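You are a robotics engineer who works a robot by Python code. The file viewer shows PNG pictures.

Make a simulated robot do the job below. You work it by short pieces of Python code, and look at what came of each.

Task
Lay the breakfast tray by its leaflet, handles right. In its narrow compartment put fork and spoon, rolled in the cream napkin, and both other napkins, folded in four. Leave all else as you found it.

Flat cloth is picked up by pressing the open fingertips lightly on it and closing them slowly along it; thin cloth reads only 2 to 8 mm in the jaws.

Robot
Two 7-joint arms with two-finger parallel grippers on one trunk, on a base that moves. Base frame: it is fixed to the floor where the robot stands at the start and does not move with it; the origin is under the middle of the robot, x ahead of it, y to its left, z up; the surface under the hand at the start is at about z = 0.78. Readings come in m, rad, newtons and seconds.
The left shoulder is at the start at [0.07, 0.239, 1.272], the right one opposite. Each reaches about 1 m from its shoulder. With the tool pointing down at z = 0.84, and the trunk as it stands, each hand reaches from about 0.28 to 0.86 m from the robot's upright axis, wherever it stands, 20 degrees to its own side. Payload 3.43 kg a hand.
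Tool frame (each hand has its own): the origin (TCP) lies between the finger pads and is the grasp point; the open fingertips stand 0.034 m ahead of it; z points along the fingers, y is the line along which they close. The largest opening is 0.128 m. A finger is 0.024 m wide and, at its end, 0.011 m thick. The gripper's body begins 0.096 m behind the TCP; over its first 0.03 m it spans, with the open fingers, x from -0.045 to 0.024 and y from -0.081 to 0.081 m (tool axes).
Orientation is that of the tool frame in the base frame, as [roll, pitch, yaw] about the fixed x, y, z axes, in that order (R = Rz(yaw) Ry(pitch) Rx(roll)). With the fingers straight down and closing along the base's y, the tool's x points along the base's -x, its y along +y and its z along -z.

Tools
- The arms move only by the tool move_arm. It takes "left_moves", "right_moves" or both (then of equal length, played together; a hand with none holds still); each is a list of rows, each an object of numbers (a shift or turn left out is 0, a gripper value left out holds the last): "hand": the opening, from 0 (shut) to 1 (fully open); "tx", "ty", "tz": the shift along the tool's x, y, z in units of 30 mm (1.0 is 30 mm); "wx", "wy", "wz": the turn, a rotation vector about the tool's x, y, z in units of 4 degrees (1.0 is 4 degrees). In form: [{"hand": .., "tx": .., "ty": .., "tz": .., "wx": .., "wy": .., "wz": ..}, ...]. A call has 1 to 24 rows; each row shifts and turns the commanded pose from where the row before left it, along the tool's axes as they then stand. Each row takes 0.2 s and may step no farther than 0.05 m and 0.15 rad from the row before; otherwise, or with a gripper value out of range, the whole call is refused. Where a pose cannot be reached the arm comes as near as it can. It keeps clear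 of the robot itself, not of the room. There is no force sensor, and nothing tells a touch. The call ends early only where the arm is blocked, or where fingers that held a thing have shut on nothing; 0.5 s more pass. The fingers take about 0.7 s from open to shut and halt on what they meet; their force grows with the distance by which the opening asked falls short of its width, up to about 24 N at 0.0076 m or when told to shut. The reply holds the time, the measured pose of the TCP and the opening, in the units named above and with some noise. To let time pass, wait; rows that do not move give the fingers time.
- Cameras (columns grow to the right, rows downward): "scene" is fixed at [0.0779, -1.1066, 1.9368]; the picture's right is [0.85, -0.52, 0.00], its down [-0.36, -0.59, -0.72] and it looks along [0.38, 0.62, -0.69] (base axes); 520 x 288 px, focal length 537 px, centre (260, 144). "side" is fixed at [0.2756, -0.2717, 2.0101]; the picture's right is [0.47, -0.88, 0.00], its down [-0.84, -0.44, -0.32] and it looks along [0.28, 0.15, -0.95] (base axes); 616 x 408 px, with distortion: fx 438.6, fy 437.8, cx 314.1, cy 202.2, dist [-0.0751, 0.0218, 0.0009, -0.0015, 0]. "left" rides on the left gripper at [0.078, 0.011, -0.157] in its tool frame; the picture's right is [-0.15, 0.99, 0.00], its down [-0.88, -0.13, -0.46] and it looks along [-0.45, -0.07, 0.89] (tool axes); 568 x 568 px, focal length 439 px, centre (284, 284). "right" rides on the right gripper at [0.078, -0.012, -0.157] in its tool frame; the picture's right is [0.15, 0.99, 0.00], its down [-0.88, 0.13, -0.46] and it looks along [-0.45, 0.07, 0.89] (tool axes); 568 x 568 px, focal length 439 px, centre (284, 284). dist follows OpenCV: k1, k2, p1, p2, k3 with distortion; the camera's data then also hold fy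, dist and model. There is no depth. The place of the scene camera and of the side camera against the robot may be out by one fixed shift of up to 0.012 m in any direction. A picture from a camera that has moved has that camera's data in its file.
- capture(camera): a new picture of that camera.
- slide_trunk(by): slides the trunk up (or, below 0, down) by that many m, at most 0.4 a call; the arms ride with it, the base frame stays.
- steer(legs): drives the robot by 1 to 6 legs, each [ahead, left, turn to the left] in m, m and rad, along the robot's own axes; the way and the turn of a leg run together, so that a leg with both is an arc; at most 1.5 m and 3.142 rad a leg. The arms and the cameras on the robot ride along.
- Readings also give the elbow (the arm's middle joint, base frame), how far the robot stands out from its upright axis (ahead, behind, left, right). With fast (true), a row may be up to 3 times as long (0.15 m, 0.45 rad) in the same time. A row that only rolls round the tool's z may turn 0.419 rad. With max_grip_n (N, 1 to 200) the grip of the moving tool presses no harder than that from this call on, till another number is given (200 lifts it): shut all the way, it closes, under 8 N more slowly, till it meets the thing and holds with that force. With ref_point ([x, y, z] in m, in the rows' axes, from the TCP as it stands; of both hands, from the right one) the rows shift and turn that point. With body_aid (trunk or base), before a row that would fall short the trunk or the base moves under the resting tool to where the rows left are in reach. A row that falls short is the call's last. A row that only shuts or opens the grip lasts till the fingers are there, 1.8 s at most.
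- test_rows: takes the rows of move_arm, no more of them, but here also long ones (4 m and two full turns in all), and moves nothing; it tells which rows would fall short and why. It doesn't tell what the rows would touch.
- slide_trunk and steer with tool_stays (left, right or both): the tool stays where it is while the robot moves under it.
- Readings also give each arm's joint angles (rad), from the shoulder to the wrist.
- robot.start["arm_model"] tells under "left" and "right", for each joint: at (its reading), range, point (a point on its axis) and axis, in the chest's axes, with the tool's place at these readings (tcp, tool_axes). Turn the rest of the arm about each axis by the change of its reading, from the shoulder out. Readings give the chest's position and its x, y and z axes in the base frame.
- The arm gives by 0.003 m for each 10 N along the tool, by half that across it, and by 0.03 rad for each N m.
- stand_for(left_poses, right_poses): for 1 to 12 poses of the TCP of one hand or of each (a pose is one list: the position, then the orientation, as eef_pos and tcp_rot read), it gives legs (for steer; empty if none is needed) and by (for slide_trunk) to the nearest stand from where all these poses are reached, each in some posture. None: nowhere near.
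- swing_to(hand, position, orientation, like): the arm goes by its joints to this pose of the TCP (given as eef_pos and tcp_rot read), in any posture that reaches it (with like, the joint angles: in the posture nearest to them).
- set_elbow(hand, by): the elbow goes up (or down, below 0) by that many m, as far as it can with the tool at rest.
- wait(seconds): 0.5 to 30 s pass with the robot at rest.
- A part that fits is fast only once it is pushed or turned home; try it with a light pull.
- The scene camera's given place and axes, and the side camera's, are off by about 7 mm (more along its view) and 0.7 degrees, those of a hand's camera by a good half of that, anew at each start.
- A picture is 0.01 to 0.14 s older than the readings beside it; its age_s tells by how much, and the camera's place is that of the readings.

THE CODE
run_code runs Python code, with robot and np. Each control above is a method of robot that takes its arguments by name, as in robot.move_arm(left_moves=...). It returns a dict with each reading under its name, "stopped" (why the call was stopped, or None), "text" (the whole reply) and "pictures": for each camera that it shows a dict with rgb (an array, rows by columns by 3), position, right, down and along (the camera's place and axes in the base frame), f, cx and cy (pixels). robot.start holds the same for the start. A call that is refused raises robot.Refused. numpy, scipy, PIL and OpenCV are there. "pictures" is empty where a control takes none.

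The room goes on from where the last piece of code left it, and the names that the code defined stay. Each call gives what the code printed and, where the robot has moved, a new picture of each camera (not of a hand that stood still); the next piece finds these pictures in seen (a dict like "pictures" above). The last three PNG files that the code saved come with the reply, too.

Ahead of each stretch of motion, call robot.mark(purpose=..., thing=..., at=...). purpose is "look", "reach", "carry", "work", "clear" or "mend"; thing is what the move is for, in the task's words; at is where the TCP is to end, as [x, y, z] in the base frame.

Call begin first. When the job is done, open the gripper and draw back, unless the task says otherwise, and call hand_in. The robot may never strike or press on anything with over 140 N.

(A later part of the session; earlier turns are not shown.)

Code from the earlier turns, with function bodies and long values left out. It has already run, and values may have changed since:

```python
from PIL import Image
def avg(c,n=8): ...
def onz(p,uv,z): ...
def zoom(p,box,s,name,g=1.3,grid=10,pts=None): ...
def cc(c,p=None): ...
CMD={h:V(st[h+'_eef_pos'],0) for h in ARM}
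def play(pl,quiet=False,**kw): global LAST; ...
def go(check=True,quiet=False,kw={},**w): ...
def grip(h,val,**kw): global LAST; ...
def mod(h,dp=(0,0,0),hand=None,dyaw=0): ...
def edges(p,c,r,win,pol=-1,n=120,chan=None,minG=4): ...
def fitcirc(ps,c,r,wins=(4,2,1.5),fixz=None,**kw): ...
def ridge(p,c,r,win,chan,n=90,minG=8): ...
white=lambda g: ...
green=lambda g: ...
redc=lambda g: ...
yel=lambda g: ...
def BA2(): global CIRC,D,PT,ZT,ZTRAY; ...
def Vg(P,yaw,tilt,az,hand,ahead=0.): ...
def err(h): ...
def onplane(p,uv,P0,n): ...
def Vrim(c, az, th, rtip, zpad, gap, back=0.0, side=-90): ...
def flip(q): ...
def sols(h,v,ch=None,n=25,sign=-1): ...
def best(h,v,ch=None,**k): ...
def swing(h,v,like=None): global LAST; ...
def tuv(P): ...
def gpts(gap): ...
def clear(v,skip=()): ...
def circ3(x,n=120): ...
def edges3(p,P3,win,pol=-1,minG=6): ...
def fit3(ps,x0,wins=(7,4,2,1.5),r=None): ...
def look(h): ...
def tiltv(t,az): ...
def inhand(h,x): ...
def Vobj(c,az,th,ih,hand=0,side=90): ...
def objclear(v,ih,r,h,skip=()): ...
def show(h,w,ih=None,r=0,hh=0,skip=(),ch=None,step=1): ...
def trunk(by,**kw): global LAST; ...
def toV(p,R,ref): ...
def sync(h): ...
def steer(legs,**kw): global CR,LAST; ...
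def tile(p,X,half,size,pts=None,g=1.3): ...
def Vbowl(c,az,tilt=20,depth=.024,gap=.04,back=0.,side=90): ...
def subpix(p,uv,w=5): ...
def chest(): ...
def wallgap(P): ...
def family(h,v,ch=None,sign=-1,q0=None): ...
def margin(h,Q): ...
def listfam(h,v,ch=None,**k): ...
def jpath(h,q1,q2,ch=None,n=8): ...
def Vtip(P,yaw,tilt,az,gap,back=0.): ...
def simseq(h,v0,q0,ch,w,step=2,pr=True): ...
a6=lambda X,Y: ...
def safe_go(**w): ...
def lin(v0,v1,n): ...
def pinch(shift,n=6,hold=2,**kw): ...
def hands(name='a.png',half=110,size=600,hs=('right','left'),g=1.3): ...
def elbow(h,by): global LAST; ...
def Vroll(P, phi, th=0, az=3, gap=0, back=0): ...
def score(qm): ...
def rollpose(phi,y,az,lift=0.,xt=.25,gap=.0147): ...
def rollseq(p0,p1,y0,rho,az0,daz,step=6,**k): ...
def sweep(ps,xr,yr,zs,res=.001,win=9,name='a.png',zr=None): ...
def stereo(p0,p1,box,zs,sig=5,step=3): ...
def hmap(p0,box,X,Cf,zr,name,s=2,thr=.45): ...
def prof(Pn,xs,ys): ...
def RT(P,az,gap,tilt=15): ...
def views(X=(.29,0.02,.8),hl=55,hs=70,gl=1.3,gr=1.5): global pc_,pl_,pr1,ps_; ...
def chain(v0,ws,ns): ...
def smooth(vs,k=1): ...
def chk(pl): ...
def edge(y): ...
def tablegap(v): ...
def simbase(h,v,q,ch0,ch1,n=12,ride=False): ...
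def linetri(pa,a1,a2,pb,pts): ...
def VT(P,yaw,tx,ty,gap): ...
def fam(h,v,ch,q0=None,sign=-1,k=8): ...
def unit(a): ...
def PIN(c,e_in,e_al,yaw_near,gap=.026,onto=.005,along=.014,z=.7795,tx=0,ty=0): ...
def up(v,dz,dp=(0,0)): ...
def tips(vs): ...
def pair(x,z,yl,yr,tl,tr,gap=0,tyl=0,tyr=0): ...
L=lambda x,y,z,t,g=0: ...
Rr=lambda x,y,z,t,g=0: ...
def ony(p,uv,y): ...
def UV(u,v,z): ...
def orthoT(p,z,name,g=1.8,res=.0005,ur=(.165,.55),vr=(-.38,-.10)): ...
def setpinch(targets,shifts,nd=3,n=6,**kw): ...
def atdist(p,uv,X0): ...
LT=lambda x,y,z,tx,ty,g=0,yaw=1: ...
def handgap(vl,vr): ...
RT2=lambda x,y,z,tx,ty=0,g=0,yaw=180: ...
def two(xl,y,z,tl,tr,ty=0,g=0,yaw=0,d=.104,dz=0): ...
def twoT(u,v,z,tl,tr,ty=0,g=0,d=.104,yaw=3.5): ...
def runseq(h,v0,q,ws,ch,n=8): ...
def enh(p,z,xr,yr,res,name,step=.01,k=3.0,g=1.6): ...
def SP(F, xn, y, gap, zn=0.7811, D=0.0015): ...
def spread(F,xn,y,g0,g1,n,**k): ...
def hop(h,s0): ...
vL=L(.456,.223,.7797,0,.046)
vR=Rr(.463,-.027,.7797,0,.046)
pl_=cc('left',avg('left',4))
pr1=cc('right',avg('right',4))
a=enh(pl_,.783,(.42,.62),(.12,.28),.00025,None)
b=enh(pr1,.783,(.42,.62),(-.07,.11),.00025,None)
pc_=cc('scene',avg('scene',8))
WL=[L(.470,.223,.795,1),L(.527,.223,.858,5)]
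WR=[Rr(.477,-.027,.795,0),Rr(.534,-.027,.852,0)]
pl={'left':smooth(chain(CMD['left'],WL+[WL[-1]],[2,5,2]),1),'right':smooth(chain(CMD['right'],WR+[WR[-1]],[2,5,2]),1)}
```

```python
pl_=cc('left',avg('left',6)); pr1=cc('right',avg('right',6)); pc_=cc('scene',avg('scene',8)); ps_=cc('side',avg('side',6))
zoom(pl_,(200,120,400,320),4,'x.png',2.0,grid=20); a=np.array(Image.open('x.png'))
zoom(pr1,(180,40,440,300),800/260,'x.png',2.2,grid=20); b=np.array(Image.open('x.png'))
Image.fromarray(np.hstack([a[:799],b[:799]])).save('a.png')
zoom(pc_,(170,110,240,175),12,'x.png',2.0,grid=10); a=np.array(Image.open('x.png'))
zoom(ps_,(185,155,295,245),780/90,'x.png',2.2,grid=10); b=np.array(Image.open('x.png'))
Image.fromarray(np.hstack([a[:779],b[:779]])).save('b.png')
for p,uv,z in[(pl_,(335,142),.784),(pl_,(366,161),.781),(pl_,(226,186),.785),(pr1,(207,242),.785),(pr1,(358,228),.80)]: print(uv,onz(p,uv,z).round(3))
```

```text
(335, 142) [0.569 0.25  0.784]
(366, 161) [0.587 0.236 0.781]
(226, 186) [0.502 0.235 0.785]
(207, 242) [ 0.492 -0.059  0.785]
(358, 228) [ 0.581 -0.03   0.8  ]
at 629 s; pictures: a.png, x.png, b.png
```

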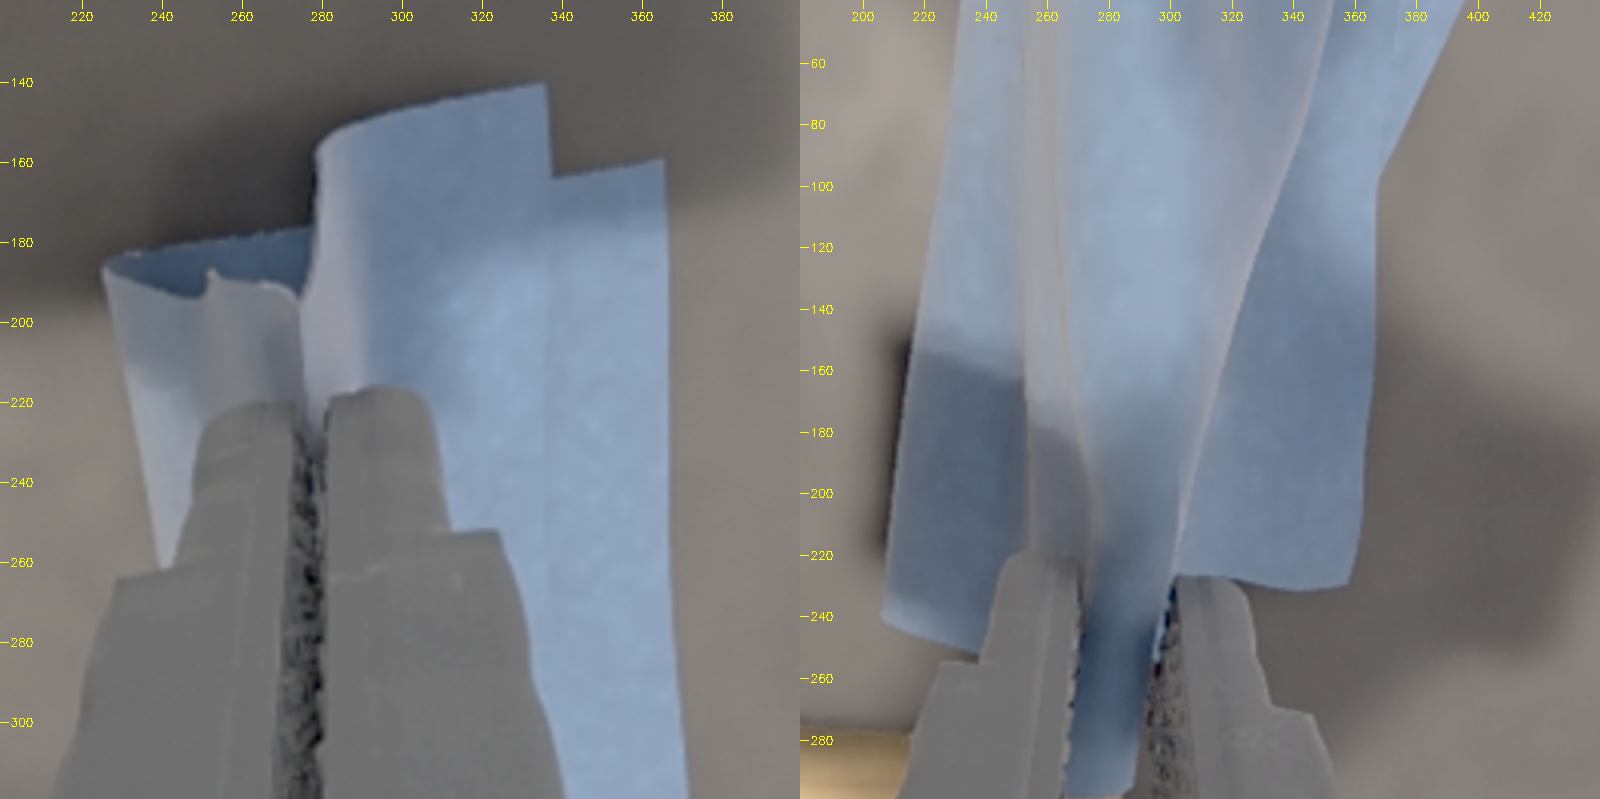

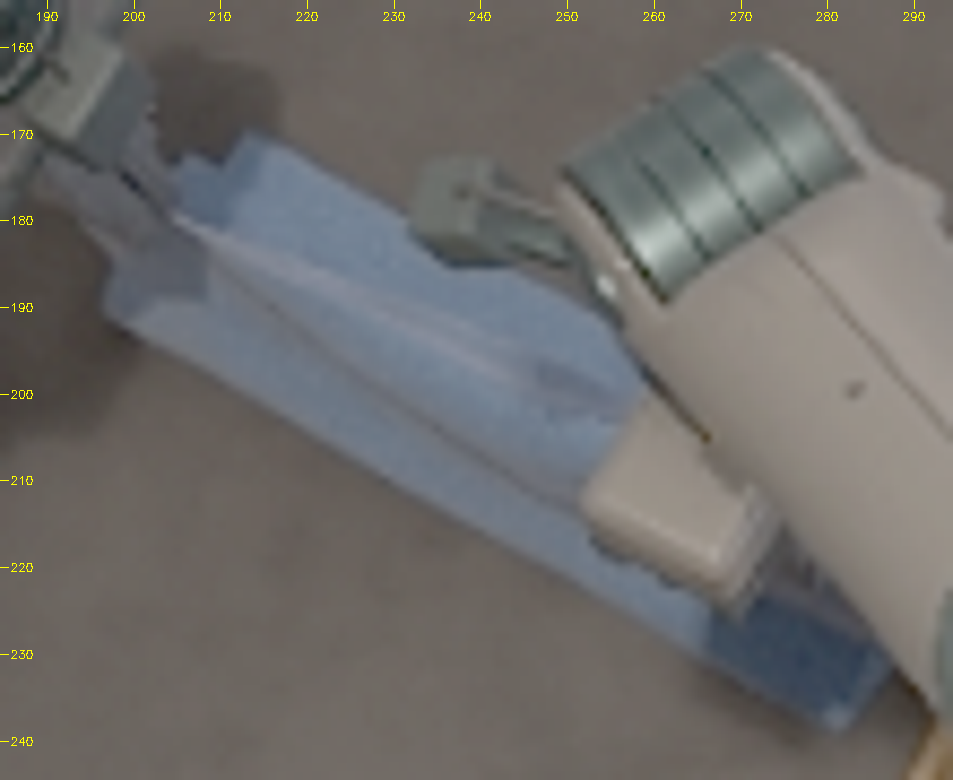

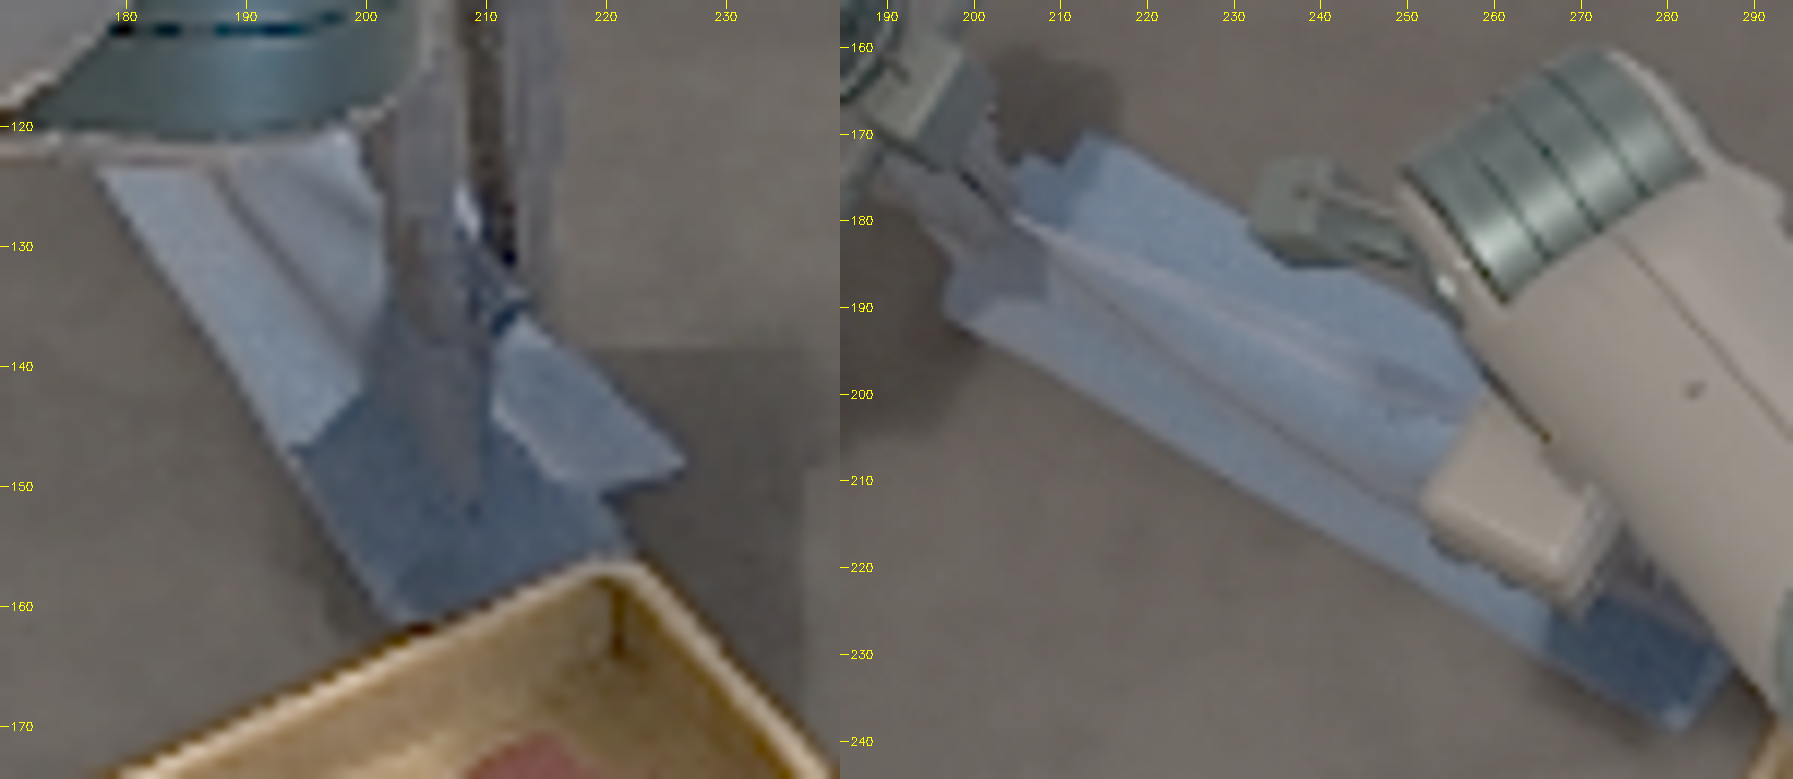

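```python
WL=[L(.435,.222,.790,3),L(.340,.220,.788,3)]; WR=[Rr(.442,-.028,.790,0),Rr(.345,-.030,.788,0)]
pl={'left':smooth(chain(CMD['left'],WL,[6,6]),1),'right':smooth(chain(CMD['right'],WR,[6,6]),1)}
if chk(pl):
    robot.mark(purpose='mend',thing='blue napkin',at=list(WL[-1][:3]))
    play(pl,max_grip_n=8)
    pl_=cc('left',avg('left',6)); pr1=cc('right',avg('right',6)); ps_=cc('side',avg('side',6))
    a=enh(pl_,.783,(.30,.54),(.12,.28),.0003,None); b=enh(pr1,.783,(.30,.54),(-.08,.11),.0003,None)
    Image.fromarray(np.hstack([a[:800],b[:800]])).save('a.png')
    enh(ps_,.783,(.28,.56),(-.10,.28),.0005,'b.png',.02)
```

```text
every row is in reach
left ik 0.0 q [ 0.07  0.4  -0.25  1.93  0.41 -1.82 -1.2 ] dq 0.05 wall 0.148 step 0.019 0.006 ('wall', 194.8, 'zf', 0.7895, 'zb', 0.9145) zb 0.9145
right ik 0.0001 q [ 1.18  0.12 -1.98  1.62 -2.02  1.16  0.1 ] dq 0.05 wall 0.789 step 0.018 0.0 ('rim3', 41.1, 'zf', 0.8127, 'zb', 0.9407) zb 0.918
left [0.3388 0.2203 0.822 ] err mm [0.6 0.3 0. ] deg [ 0.  -0.1  0.1] gap 0.0021 q [ 0.07  0.4  -0.24  1.93  0.4  -1.82 -1.21] elb [0.009, 0.325, 0.987]
right [ 0.3454 -0.03    0.8231] err mm [0.4 0.  1.1] deg [-0.1 -0.1  0.2] gap 0.0128 q [ 1.19  0.12 -1.99  1.62 -2.02  1.16  0.11] elb [0.346, -0.3349, 1.209]
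t 631.5 chest [-0.1127, -0.074, 1.3813] stopped None
at 632 s; pictures: scene, right, left, side, a.png, b.png
```

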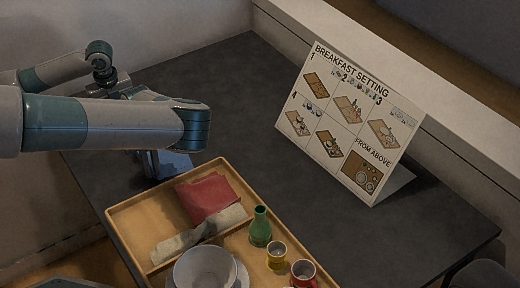

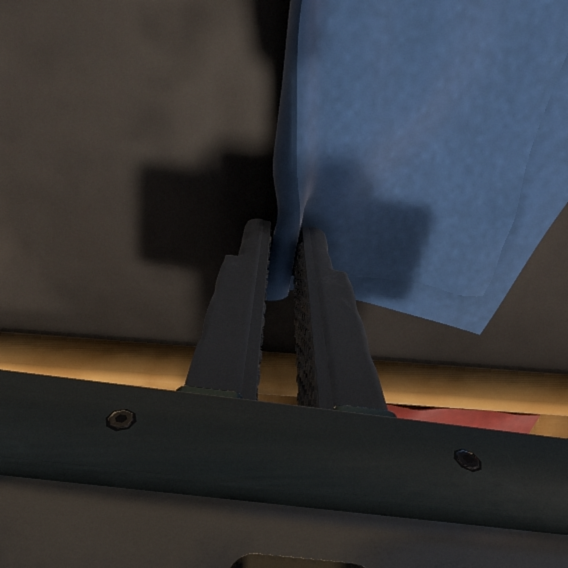

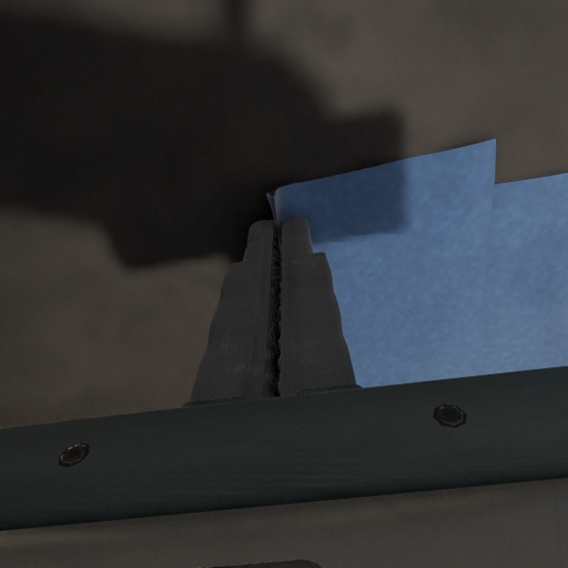

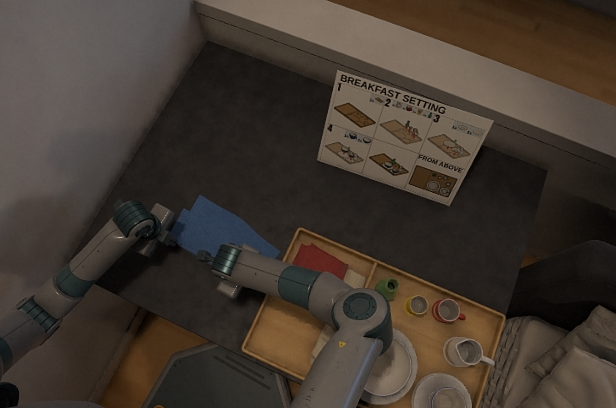

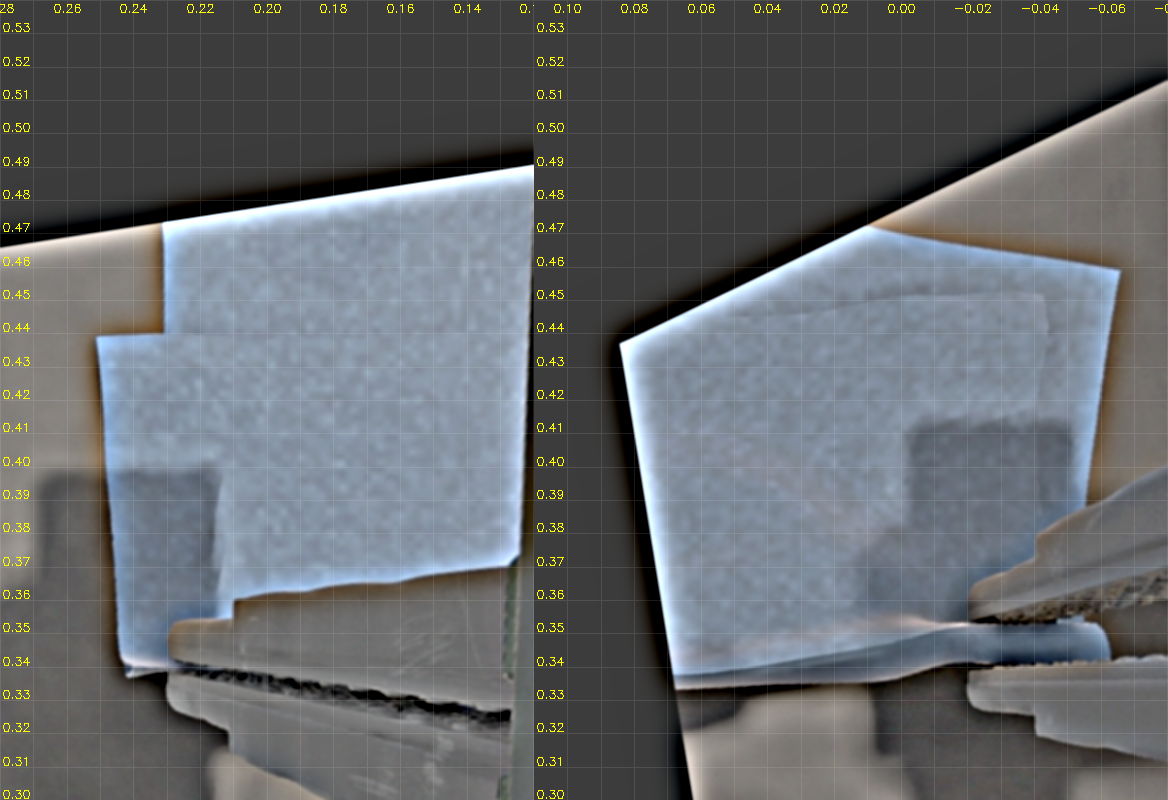

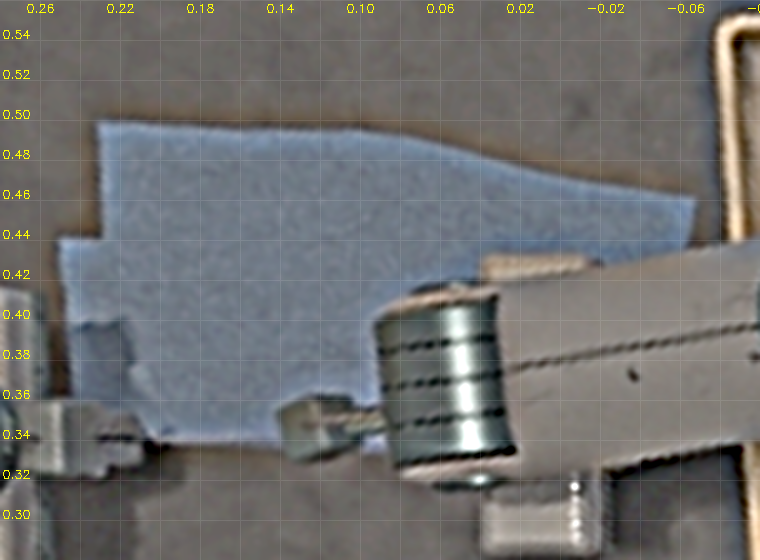

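```python
WL=[L(.396,.220,.7885,2)]; WR=[Rr(.380,-.030,.788,0)]
pl={'left':chain(CMD['left'],WL,[6]),'right':chain(CMD['right'],WR,[6])}
def look2():
    global pl_,pr1,ps_
    pl_=cc('left',avg('left',6)); pr1=cc('right',avg('right',6)); ps_=cc('side',avg('side',6))
    a=enh(pl_,.783,(.30,.54),(.12,.28),.0003,None); b=enh(pr1,.783,(.30,.54),(-.08,.11),.0003,None)
    Image.fromarray(np.hstack([a[:800],b[:800]])).save('a.png')
    enh(ps_,.783,(.28,.56),(-.10,.28),.0005,'b.png',.02)
if chk(pl):
    robot.mark(purpose='work',thing='blue napkin',at=list(WL[-1][:3]))
    play(pl,max_grip_n=8); look2()
```

```text
every row is in reach
left ik 0.0001 q [ 0.21  0.37 -0.27  1.76  0.41 -1.82 -1.25] dq 0.03 wall 0.151 step 0.009 0.003 ('wall', 194.8, 'zf', 0.7895, 'zb', 0.9145) zb 0.9145
right ik 0.0001 q [ 1.2   0.11 -1.98  1.51 -1.96  1.13 -0.  ] dq 0.02 wall 0.827 step 0.006 0.0 ('rim3', 44.2, 'zf', 0.79, 'zb', 0.918) zb 0.918
left [0.3946 0.2201 0.822 ] err mm [-0.2  0.1 -0.5] deg [-0.   0.2  0.1] gap 0.0021 q [ 0.21  0.38 -0.27  1.77  0.42 -1.82 -1.24] elb [0.066, 0.315, 0.996]
right [ 0.3798 -0.0299  0.8237] err mm [-0.2  0.1  1.7] deg [-0.1  0.   0.2] gap 0.0128 q [ 1.2   0.11 -1.97  1.53 -1.96  1.14  0.01] elb [0.348, -0.332, 1.214]
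t 633.3 chest [-0.1124, -0.0741, 1.3813] stopped None
at 633 s; pictures: scene, right, left, side, a.png, b.png
```

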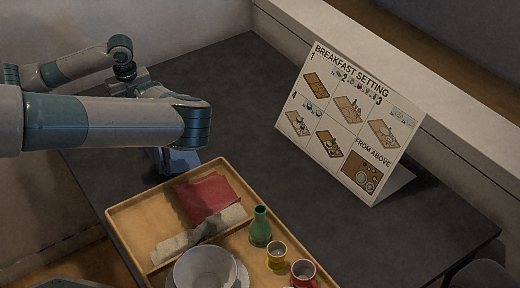

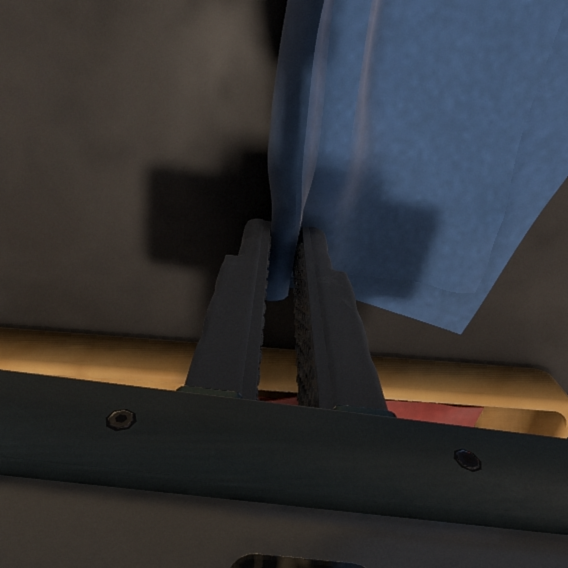

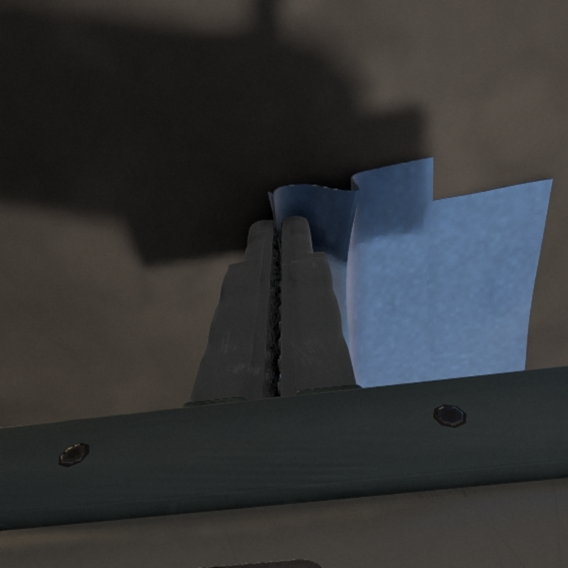

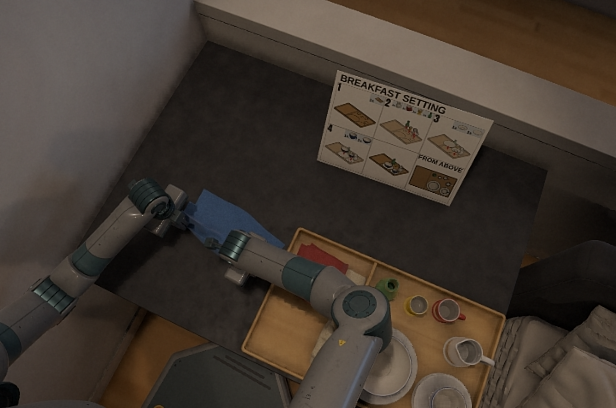

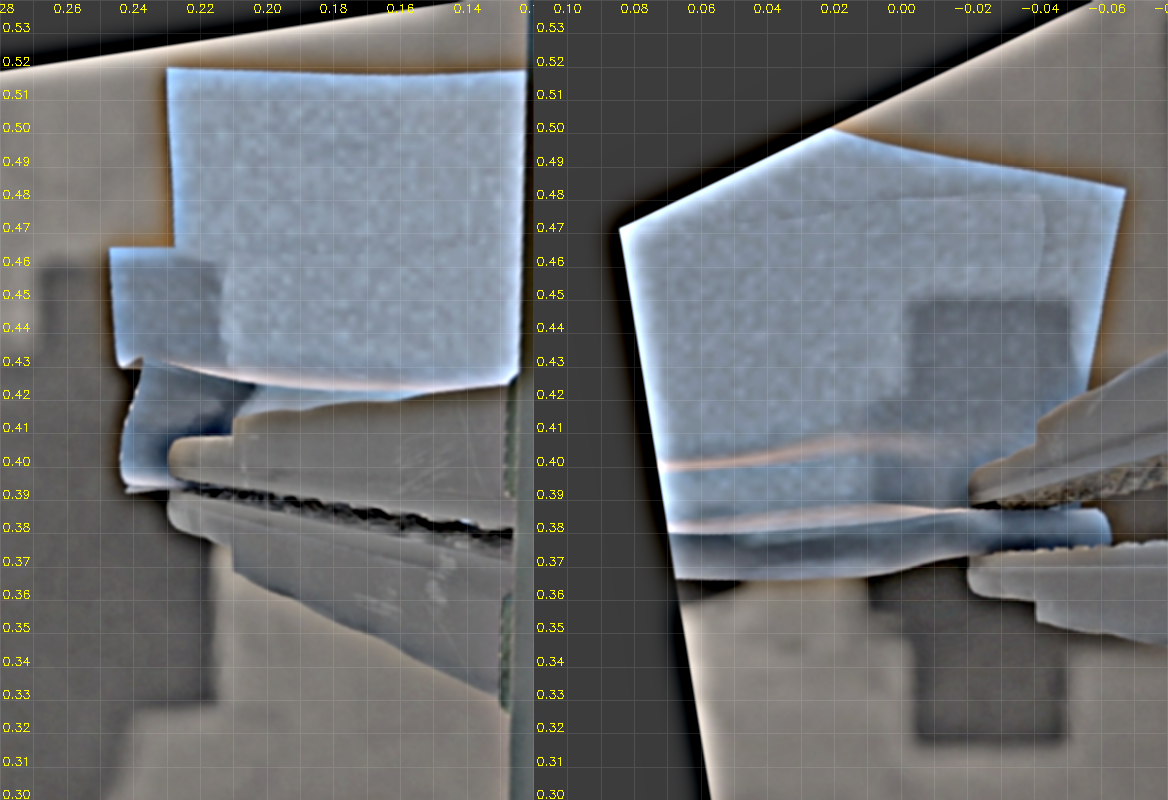

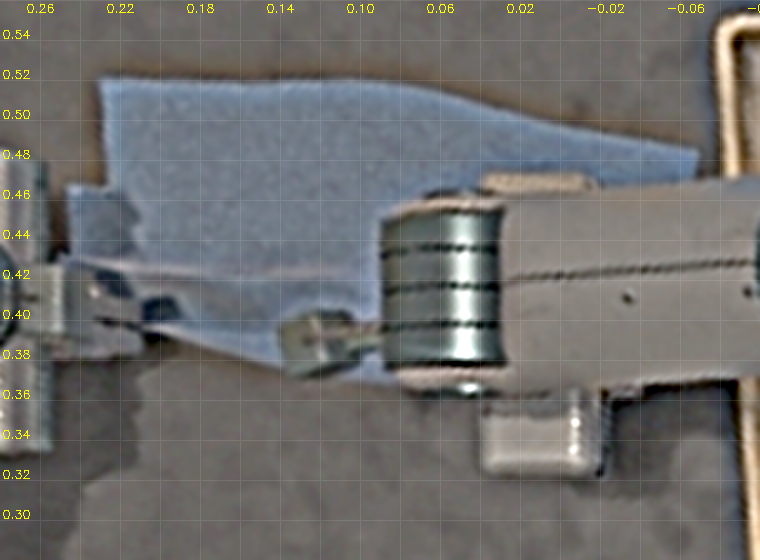

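```python
WL=[L(.402,.220,.815,3),L(.440,.219,.850,4),L(.470,.218,.859,4)]; WR=[Rr(.392,-.030,.812,0),Rr(.422,-.030,.846,0),Rr(.436,-.030,.857,0)]
pl={'left':smooth(chain(CMD['left'],WL,[2,3,2]),1),'right':smooth(chain(CMD['right'],WR,[2,3,2]),1)}
if chk(pl):
    robot.mark(purpose='mend',thing='blue napkin',at=list(WL[-1][:3]))
    play(pl,max_grip_n=8); look2()
```

```text
every row is in reach
left ik 0.0002 q [ 0.41  0.35 -0.28  1.69  0.44 -1.91 -1.25] dq 0.04 wall 0.162 step 0.017 0.009 ('wall', 198.4, 'zf', 0.7901, 'zb', 0.9162) zb 0.9162
right ik 0.0002 q [ 1.3   0.12 -1.9   1.47 -1.82  1.19 -0.13] dq 0.02 wall 0.828 step 0.015 0.0 ('rim3', 43.7, 'zf', 0.8138, 'zb', 0.9418) zb 0.918
left [0.4685 0.218  0.8924] err mm [ 0.9  0.  -0.5] deg [-0.2  0.1  0.1] gap 0.0021 q [ 0.4   0.36 -0.27  1.7   0.45 -1.91 -1.25] elb [0.14, 0.306, 1.023]
right [ 0.4363 -0.0298  0.8925] err mm [0.3 0.2 1.5] deg [-0.1  0.   0.2] gap 0.0128 q [ 1.31  0.13 -1.9   1.49 -1.83  1.2  -0.12] elb [0.365, -0.336, 1.26]
t 635.3 chest [-0.1116, -0.0741, 1.382] stopped None
at 636 s; pictures: scene, right, left, side, a.png, b.png
```

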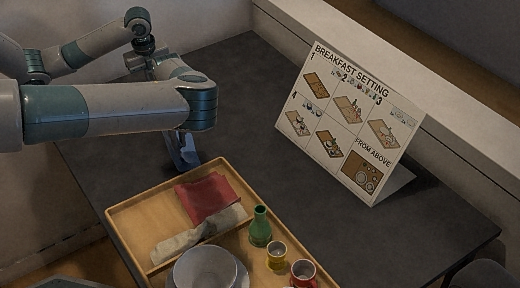

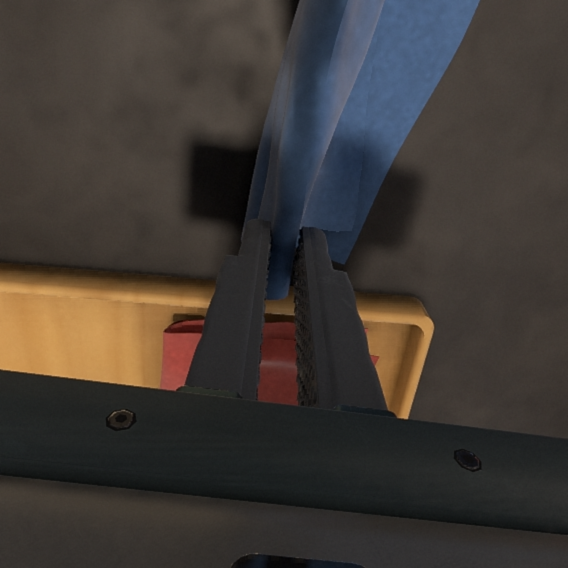

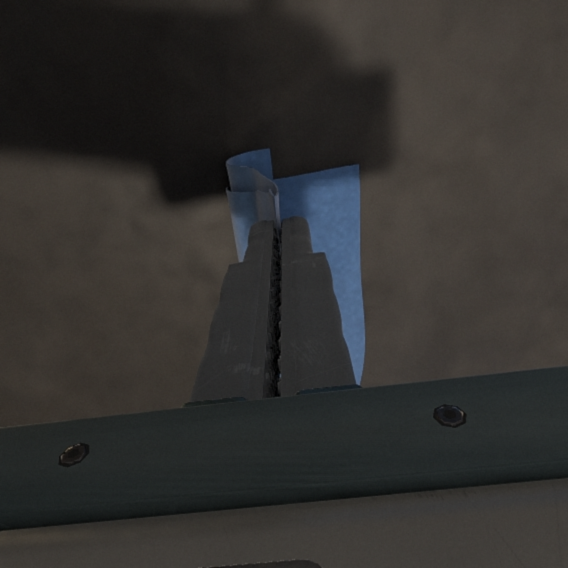

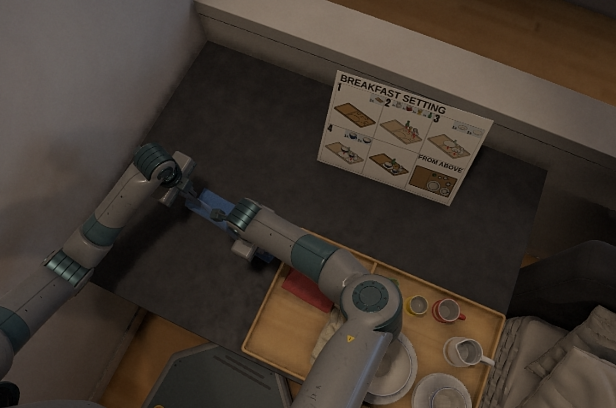

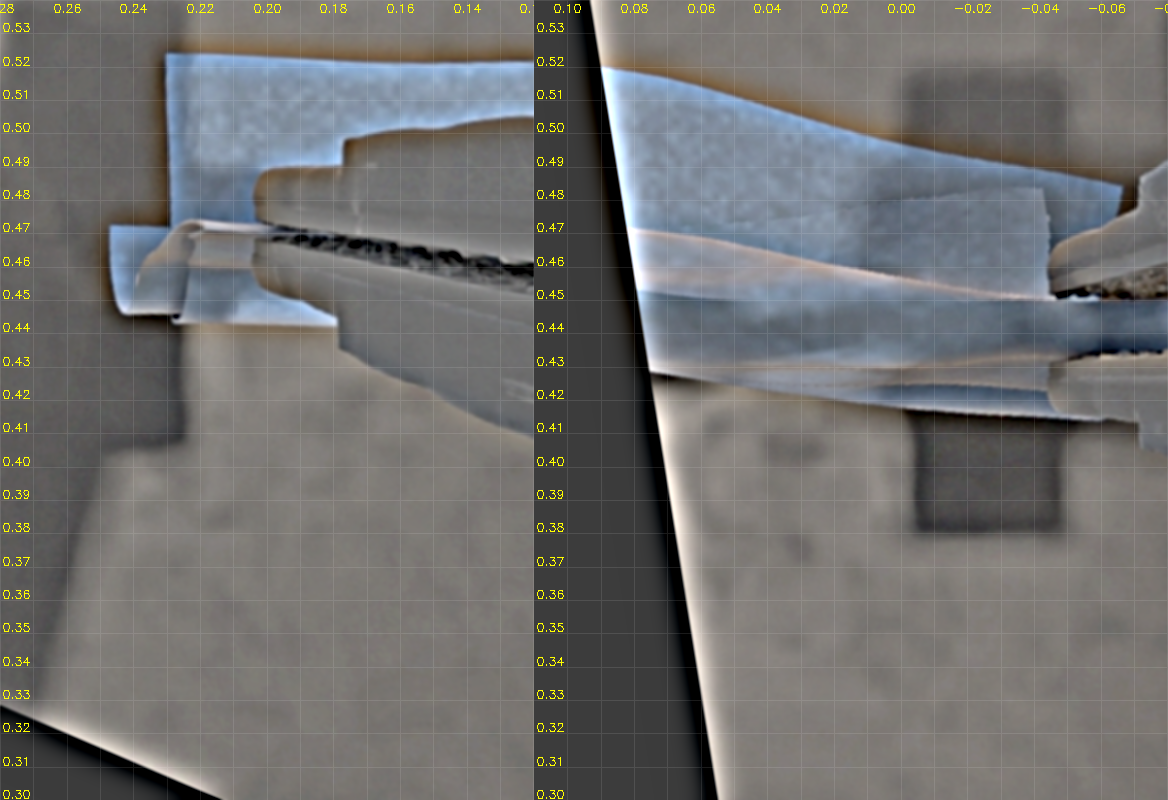

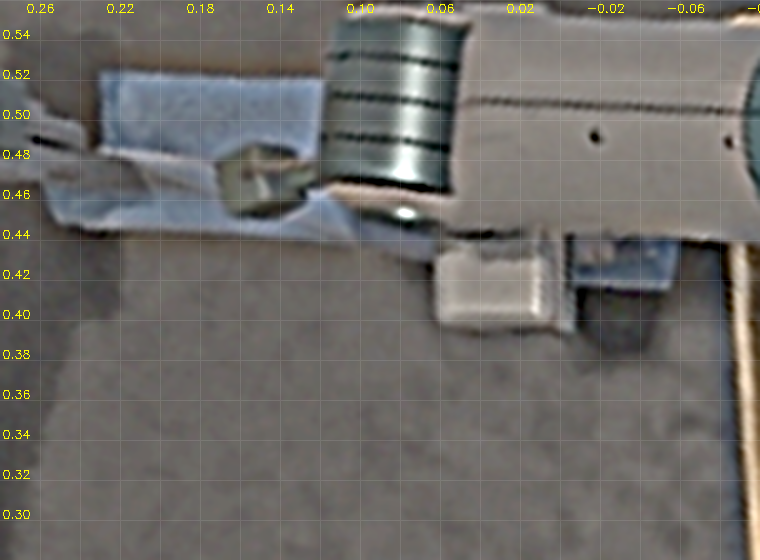

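```python
WL=[L(.485,.217,.884,5),L(.503,.216,.891,5)]; WR=[Rr(.450,-.030,.871,0),Rr(.461,-.030,.877,0)]
pl={'left':smooth(chain(CMD['left'],WL,[2,2]),1),'right':smooth(chain(CMD['right'],WR,[2,2]),1)}
if chk(pl):
    robot.mark(purpose='mend',thing='blue napkin',at=list(WL[-1][:3]))
    play(pl,max_grip_n=8); look2()
    zoom(pl_,(180,120,400,340),4,'c.png',2.0,grid=20)
```

```text
every row is in reach
left ik 0.0002 q [ 0.5   0.34 -0.28  1.64  0.45 -1.94 -1.26] dq 0.03 wall 0.177 step 0.014 0.009 ('wall', 204.3, 'zf', 0.8603, 'zb', 0.9842) zb 0.9842
right ik 0.0001 q [ 1.33  0.12 -1.87  1.42 -1.77  1.22 -0.19] dq 0.02 wall 0.831 step 0.01 0.0 ('rim3', 64.6, 'zf', 0.859, 'zb', 0.987) zb 0.987
left [0.5006 0.2161 0.9239] err mm [ 0.6  0.1 -1. ] deg [-0.   0.3  0.1] gap 0.0021 q [ 0.5   0.34 -0.27  1.65  0.45 -1.95 -1.26] elb [0.173, 0.299, 1.039]
right [ 0.4612 -0.0296  0.9125] err mm [0.2 0.4 1.5] deg [-0.1  0.   0.2] gap 0.0128 q [ 1.34  0.12 -1.87  1.44 -1.78  1.22 -0.18] elb [0.368, -0.334, 1.272]
t 637.1 chest [-0.1111, -0.0741, 1.3812] stopped None
at 637 s; pictures: scene, right, left, side, a.png, b.png, c.png
```

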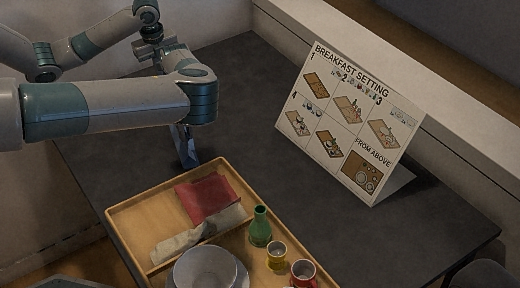

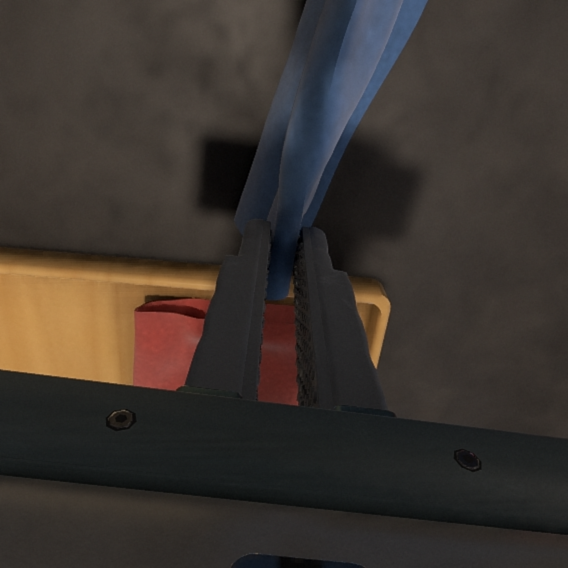

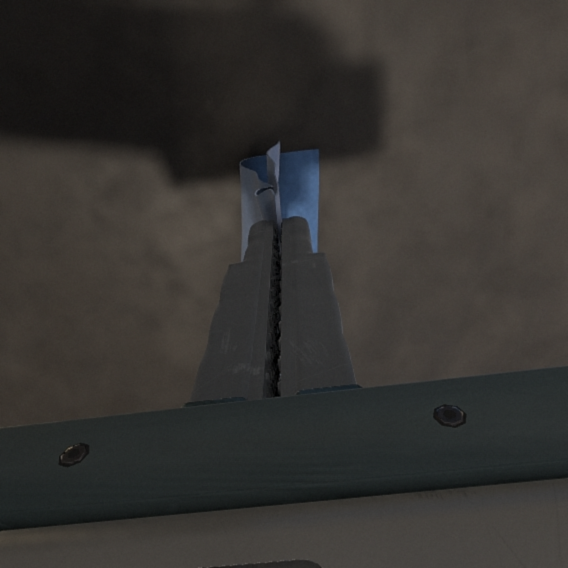

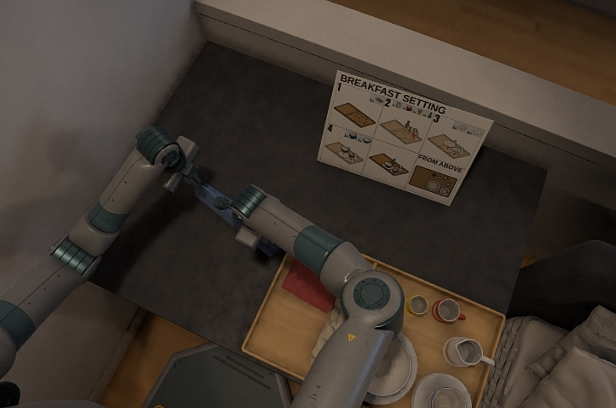

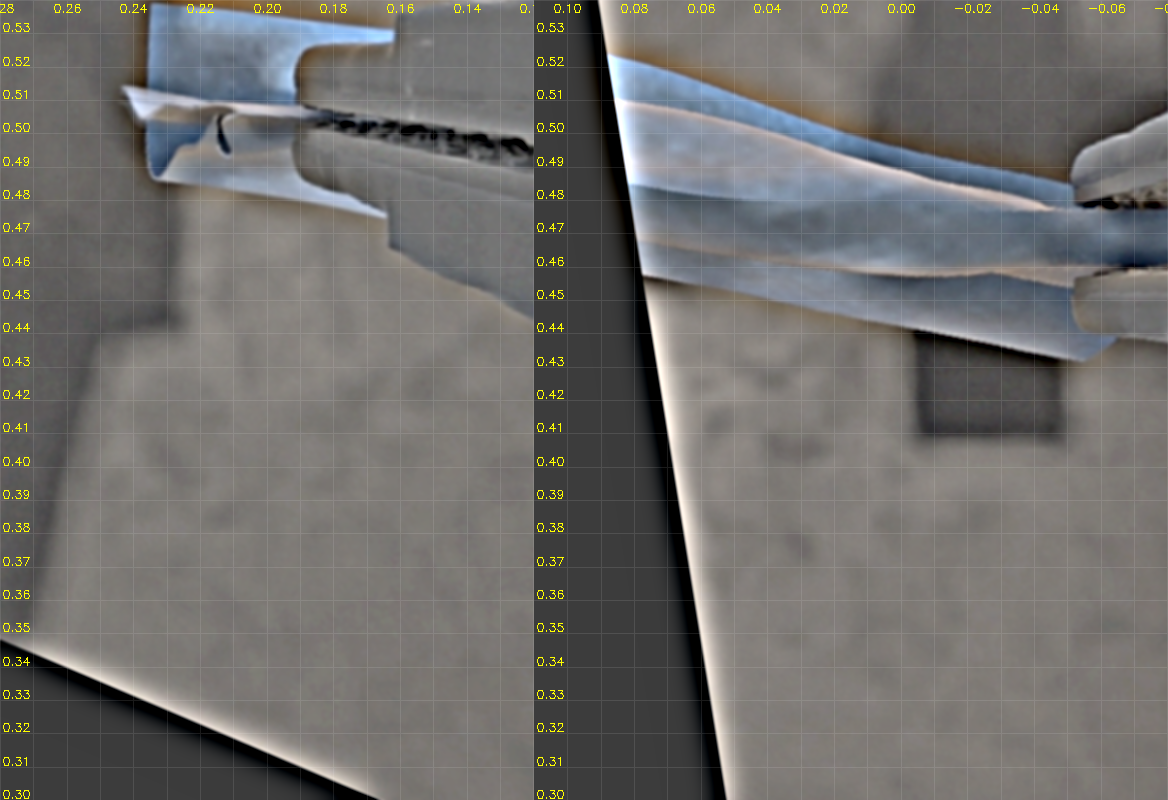

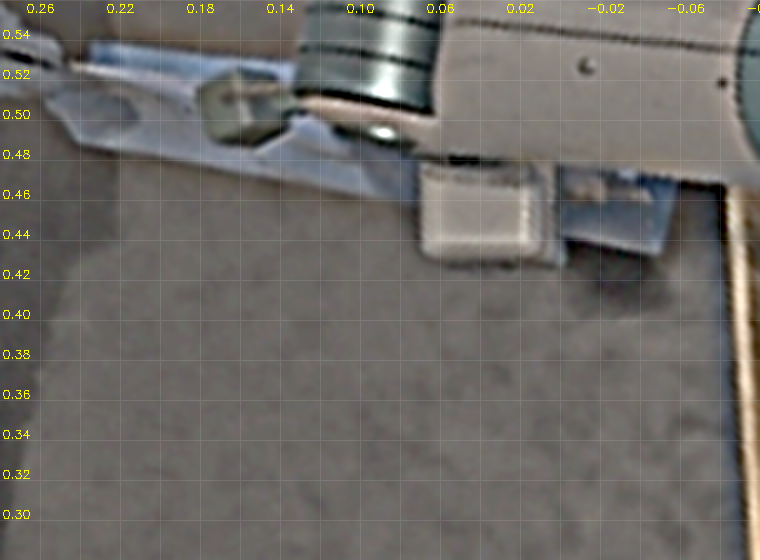

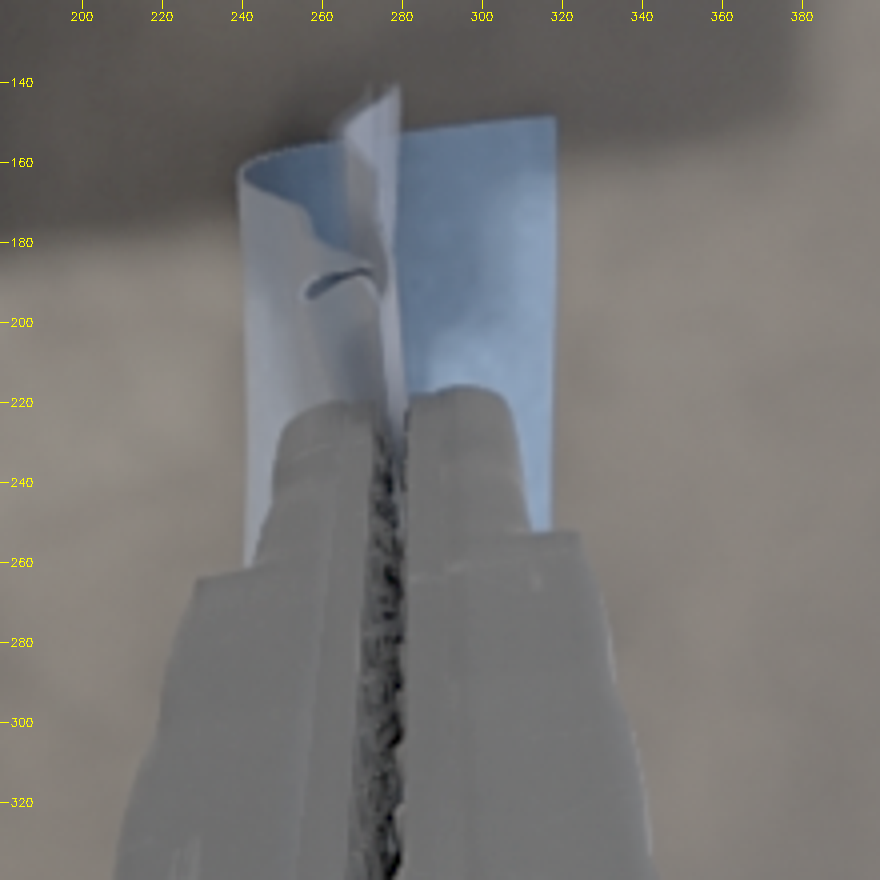

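```python
WL=[L(.501,.216,.877,5),L(.470,.2165,.838,4),L(.418,.217,.789,1)]; WR=[Rr(.456,-.030,.868,0),Rr(.426,-.030,.834,0),Rr(.378,-.030,.789,0)]
pl={'left':smooth(chain(CMD['left'],WL,[2,4,5]),1),'right':smooth(chain(CMD['right'],WR,[2,4,5]),1)}
if chk(pl):
    robot.mark(purpose='work',thing='blue napkin',at=list(WL[-1][:3]))
    play(pl,max_grip_n=8)
    pl_=cc('left',avg('left',6)); pr1=cc('right',avg('right',6)); ps_=cc('side',avg('side',6))
    a=enh(pl_,.783,(.32,.56),(.12,.28),.0003,None); b=enh(pr1,.783,(.32,.56),(-.08,.11),.0003,None)
    Image.fromarray(np.hstack([a[:800],b[:800]])).save('a.png')
    enh(ps_,.783,(.28,.56),(-.10,.28),.0005,'b.png',.02)
```

```text
every row is in reach
left ik 0.0001 q [ 0.27  0.36 -0.29  1.68  0.42 -1.82 -1.26] dq 0.02 wall 0.174 step 0.014 0.01 ('wall', 202.9, 'zf', 0.7908, 'zb', 0.9179) zb 0.9179
right ik 0.0002 q [ 1.19  0.12 -1.97  1.52 -1.97  1.14  0.  ] dq 0.02 wall 0.829 step 0.013 0.0 ('rim3', 43.2, 'zf', 0.809, 'zb', 0.937) zb 0.919
left [0.4178 0.2174 0.823 ] err mm [0.4 0.4 0. ] deg [-0.2 -0.1  0.1] gap 0.0023 q [ 0.27  0.36 -0.28  1.69  0.42 -1.82 -1.26] elb [0.089, 0.306, 1.0]
right [ 0.3777 -0.03    0.8247] err mm [-0.3  0.   1.7] deg [-0.1 -0.1  0.2] gap 0.0128 q [ 1.2   0.11 -1.98  1.54 -1.96  1.14  0.02] elb [0.349, -0.332, 1.215]
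t 640.2 chest [-0.1124, -0.0741, 1.381] stopped None
at 640 s; pictures: scene, right, left, side, a.png, b.png
```

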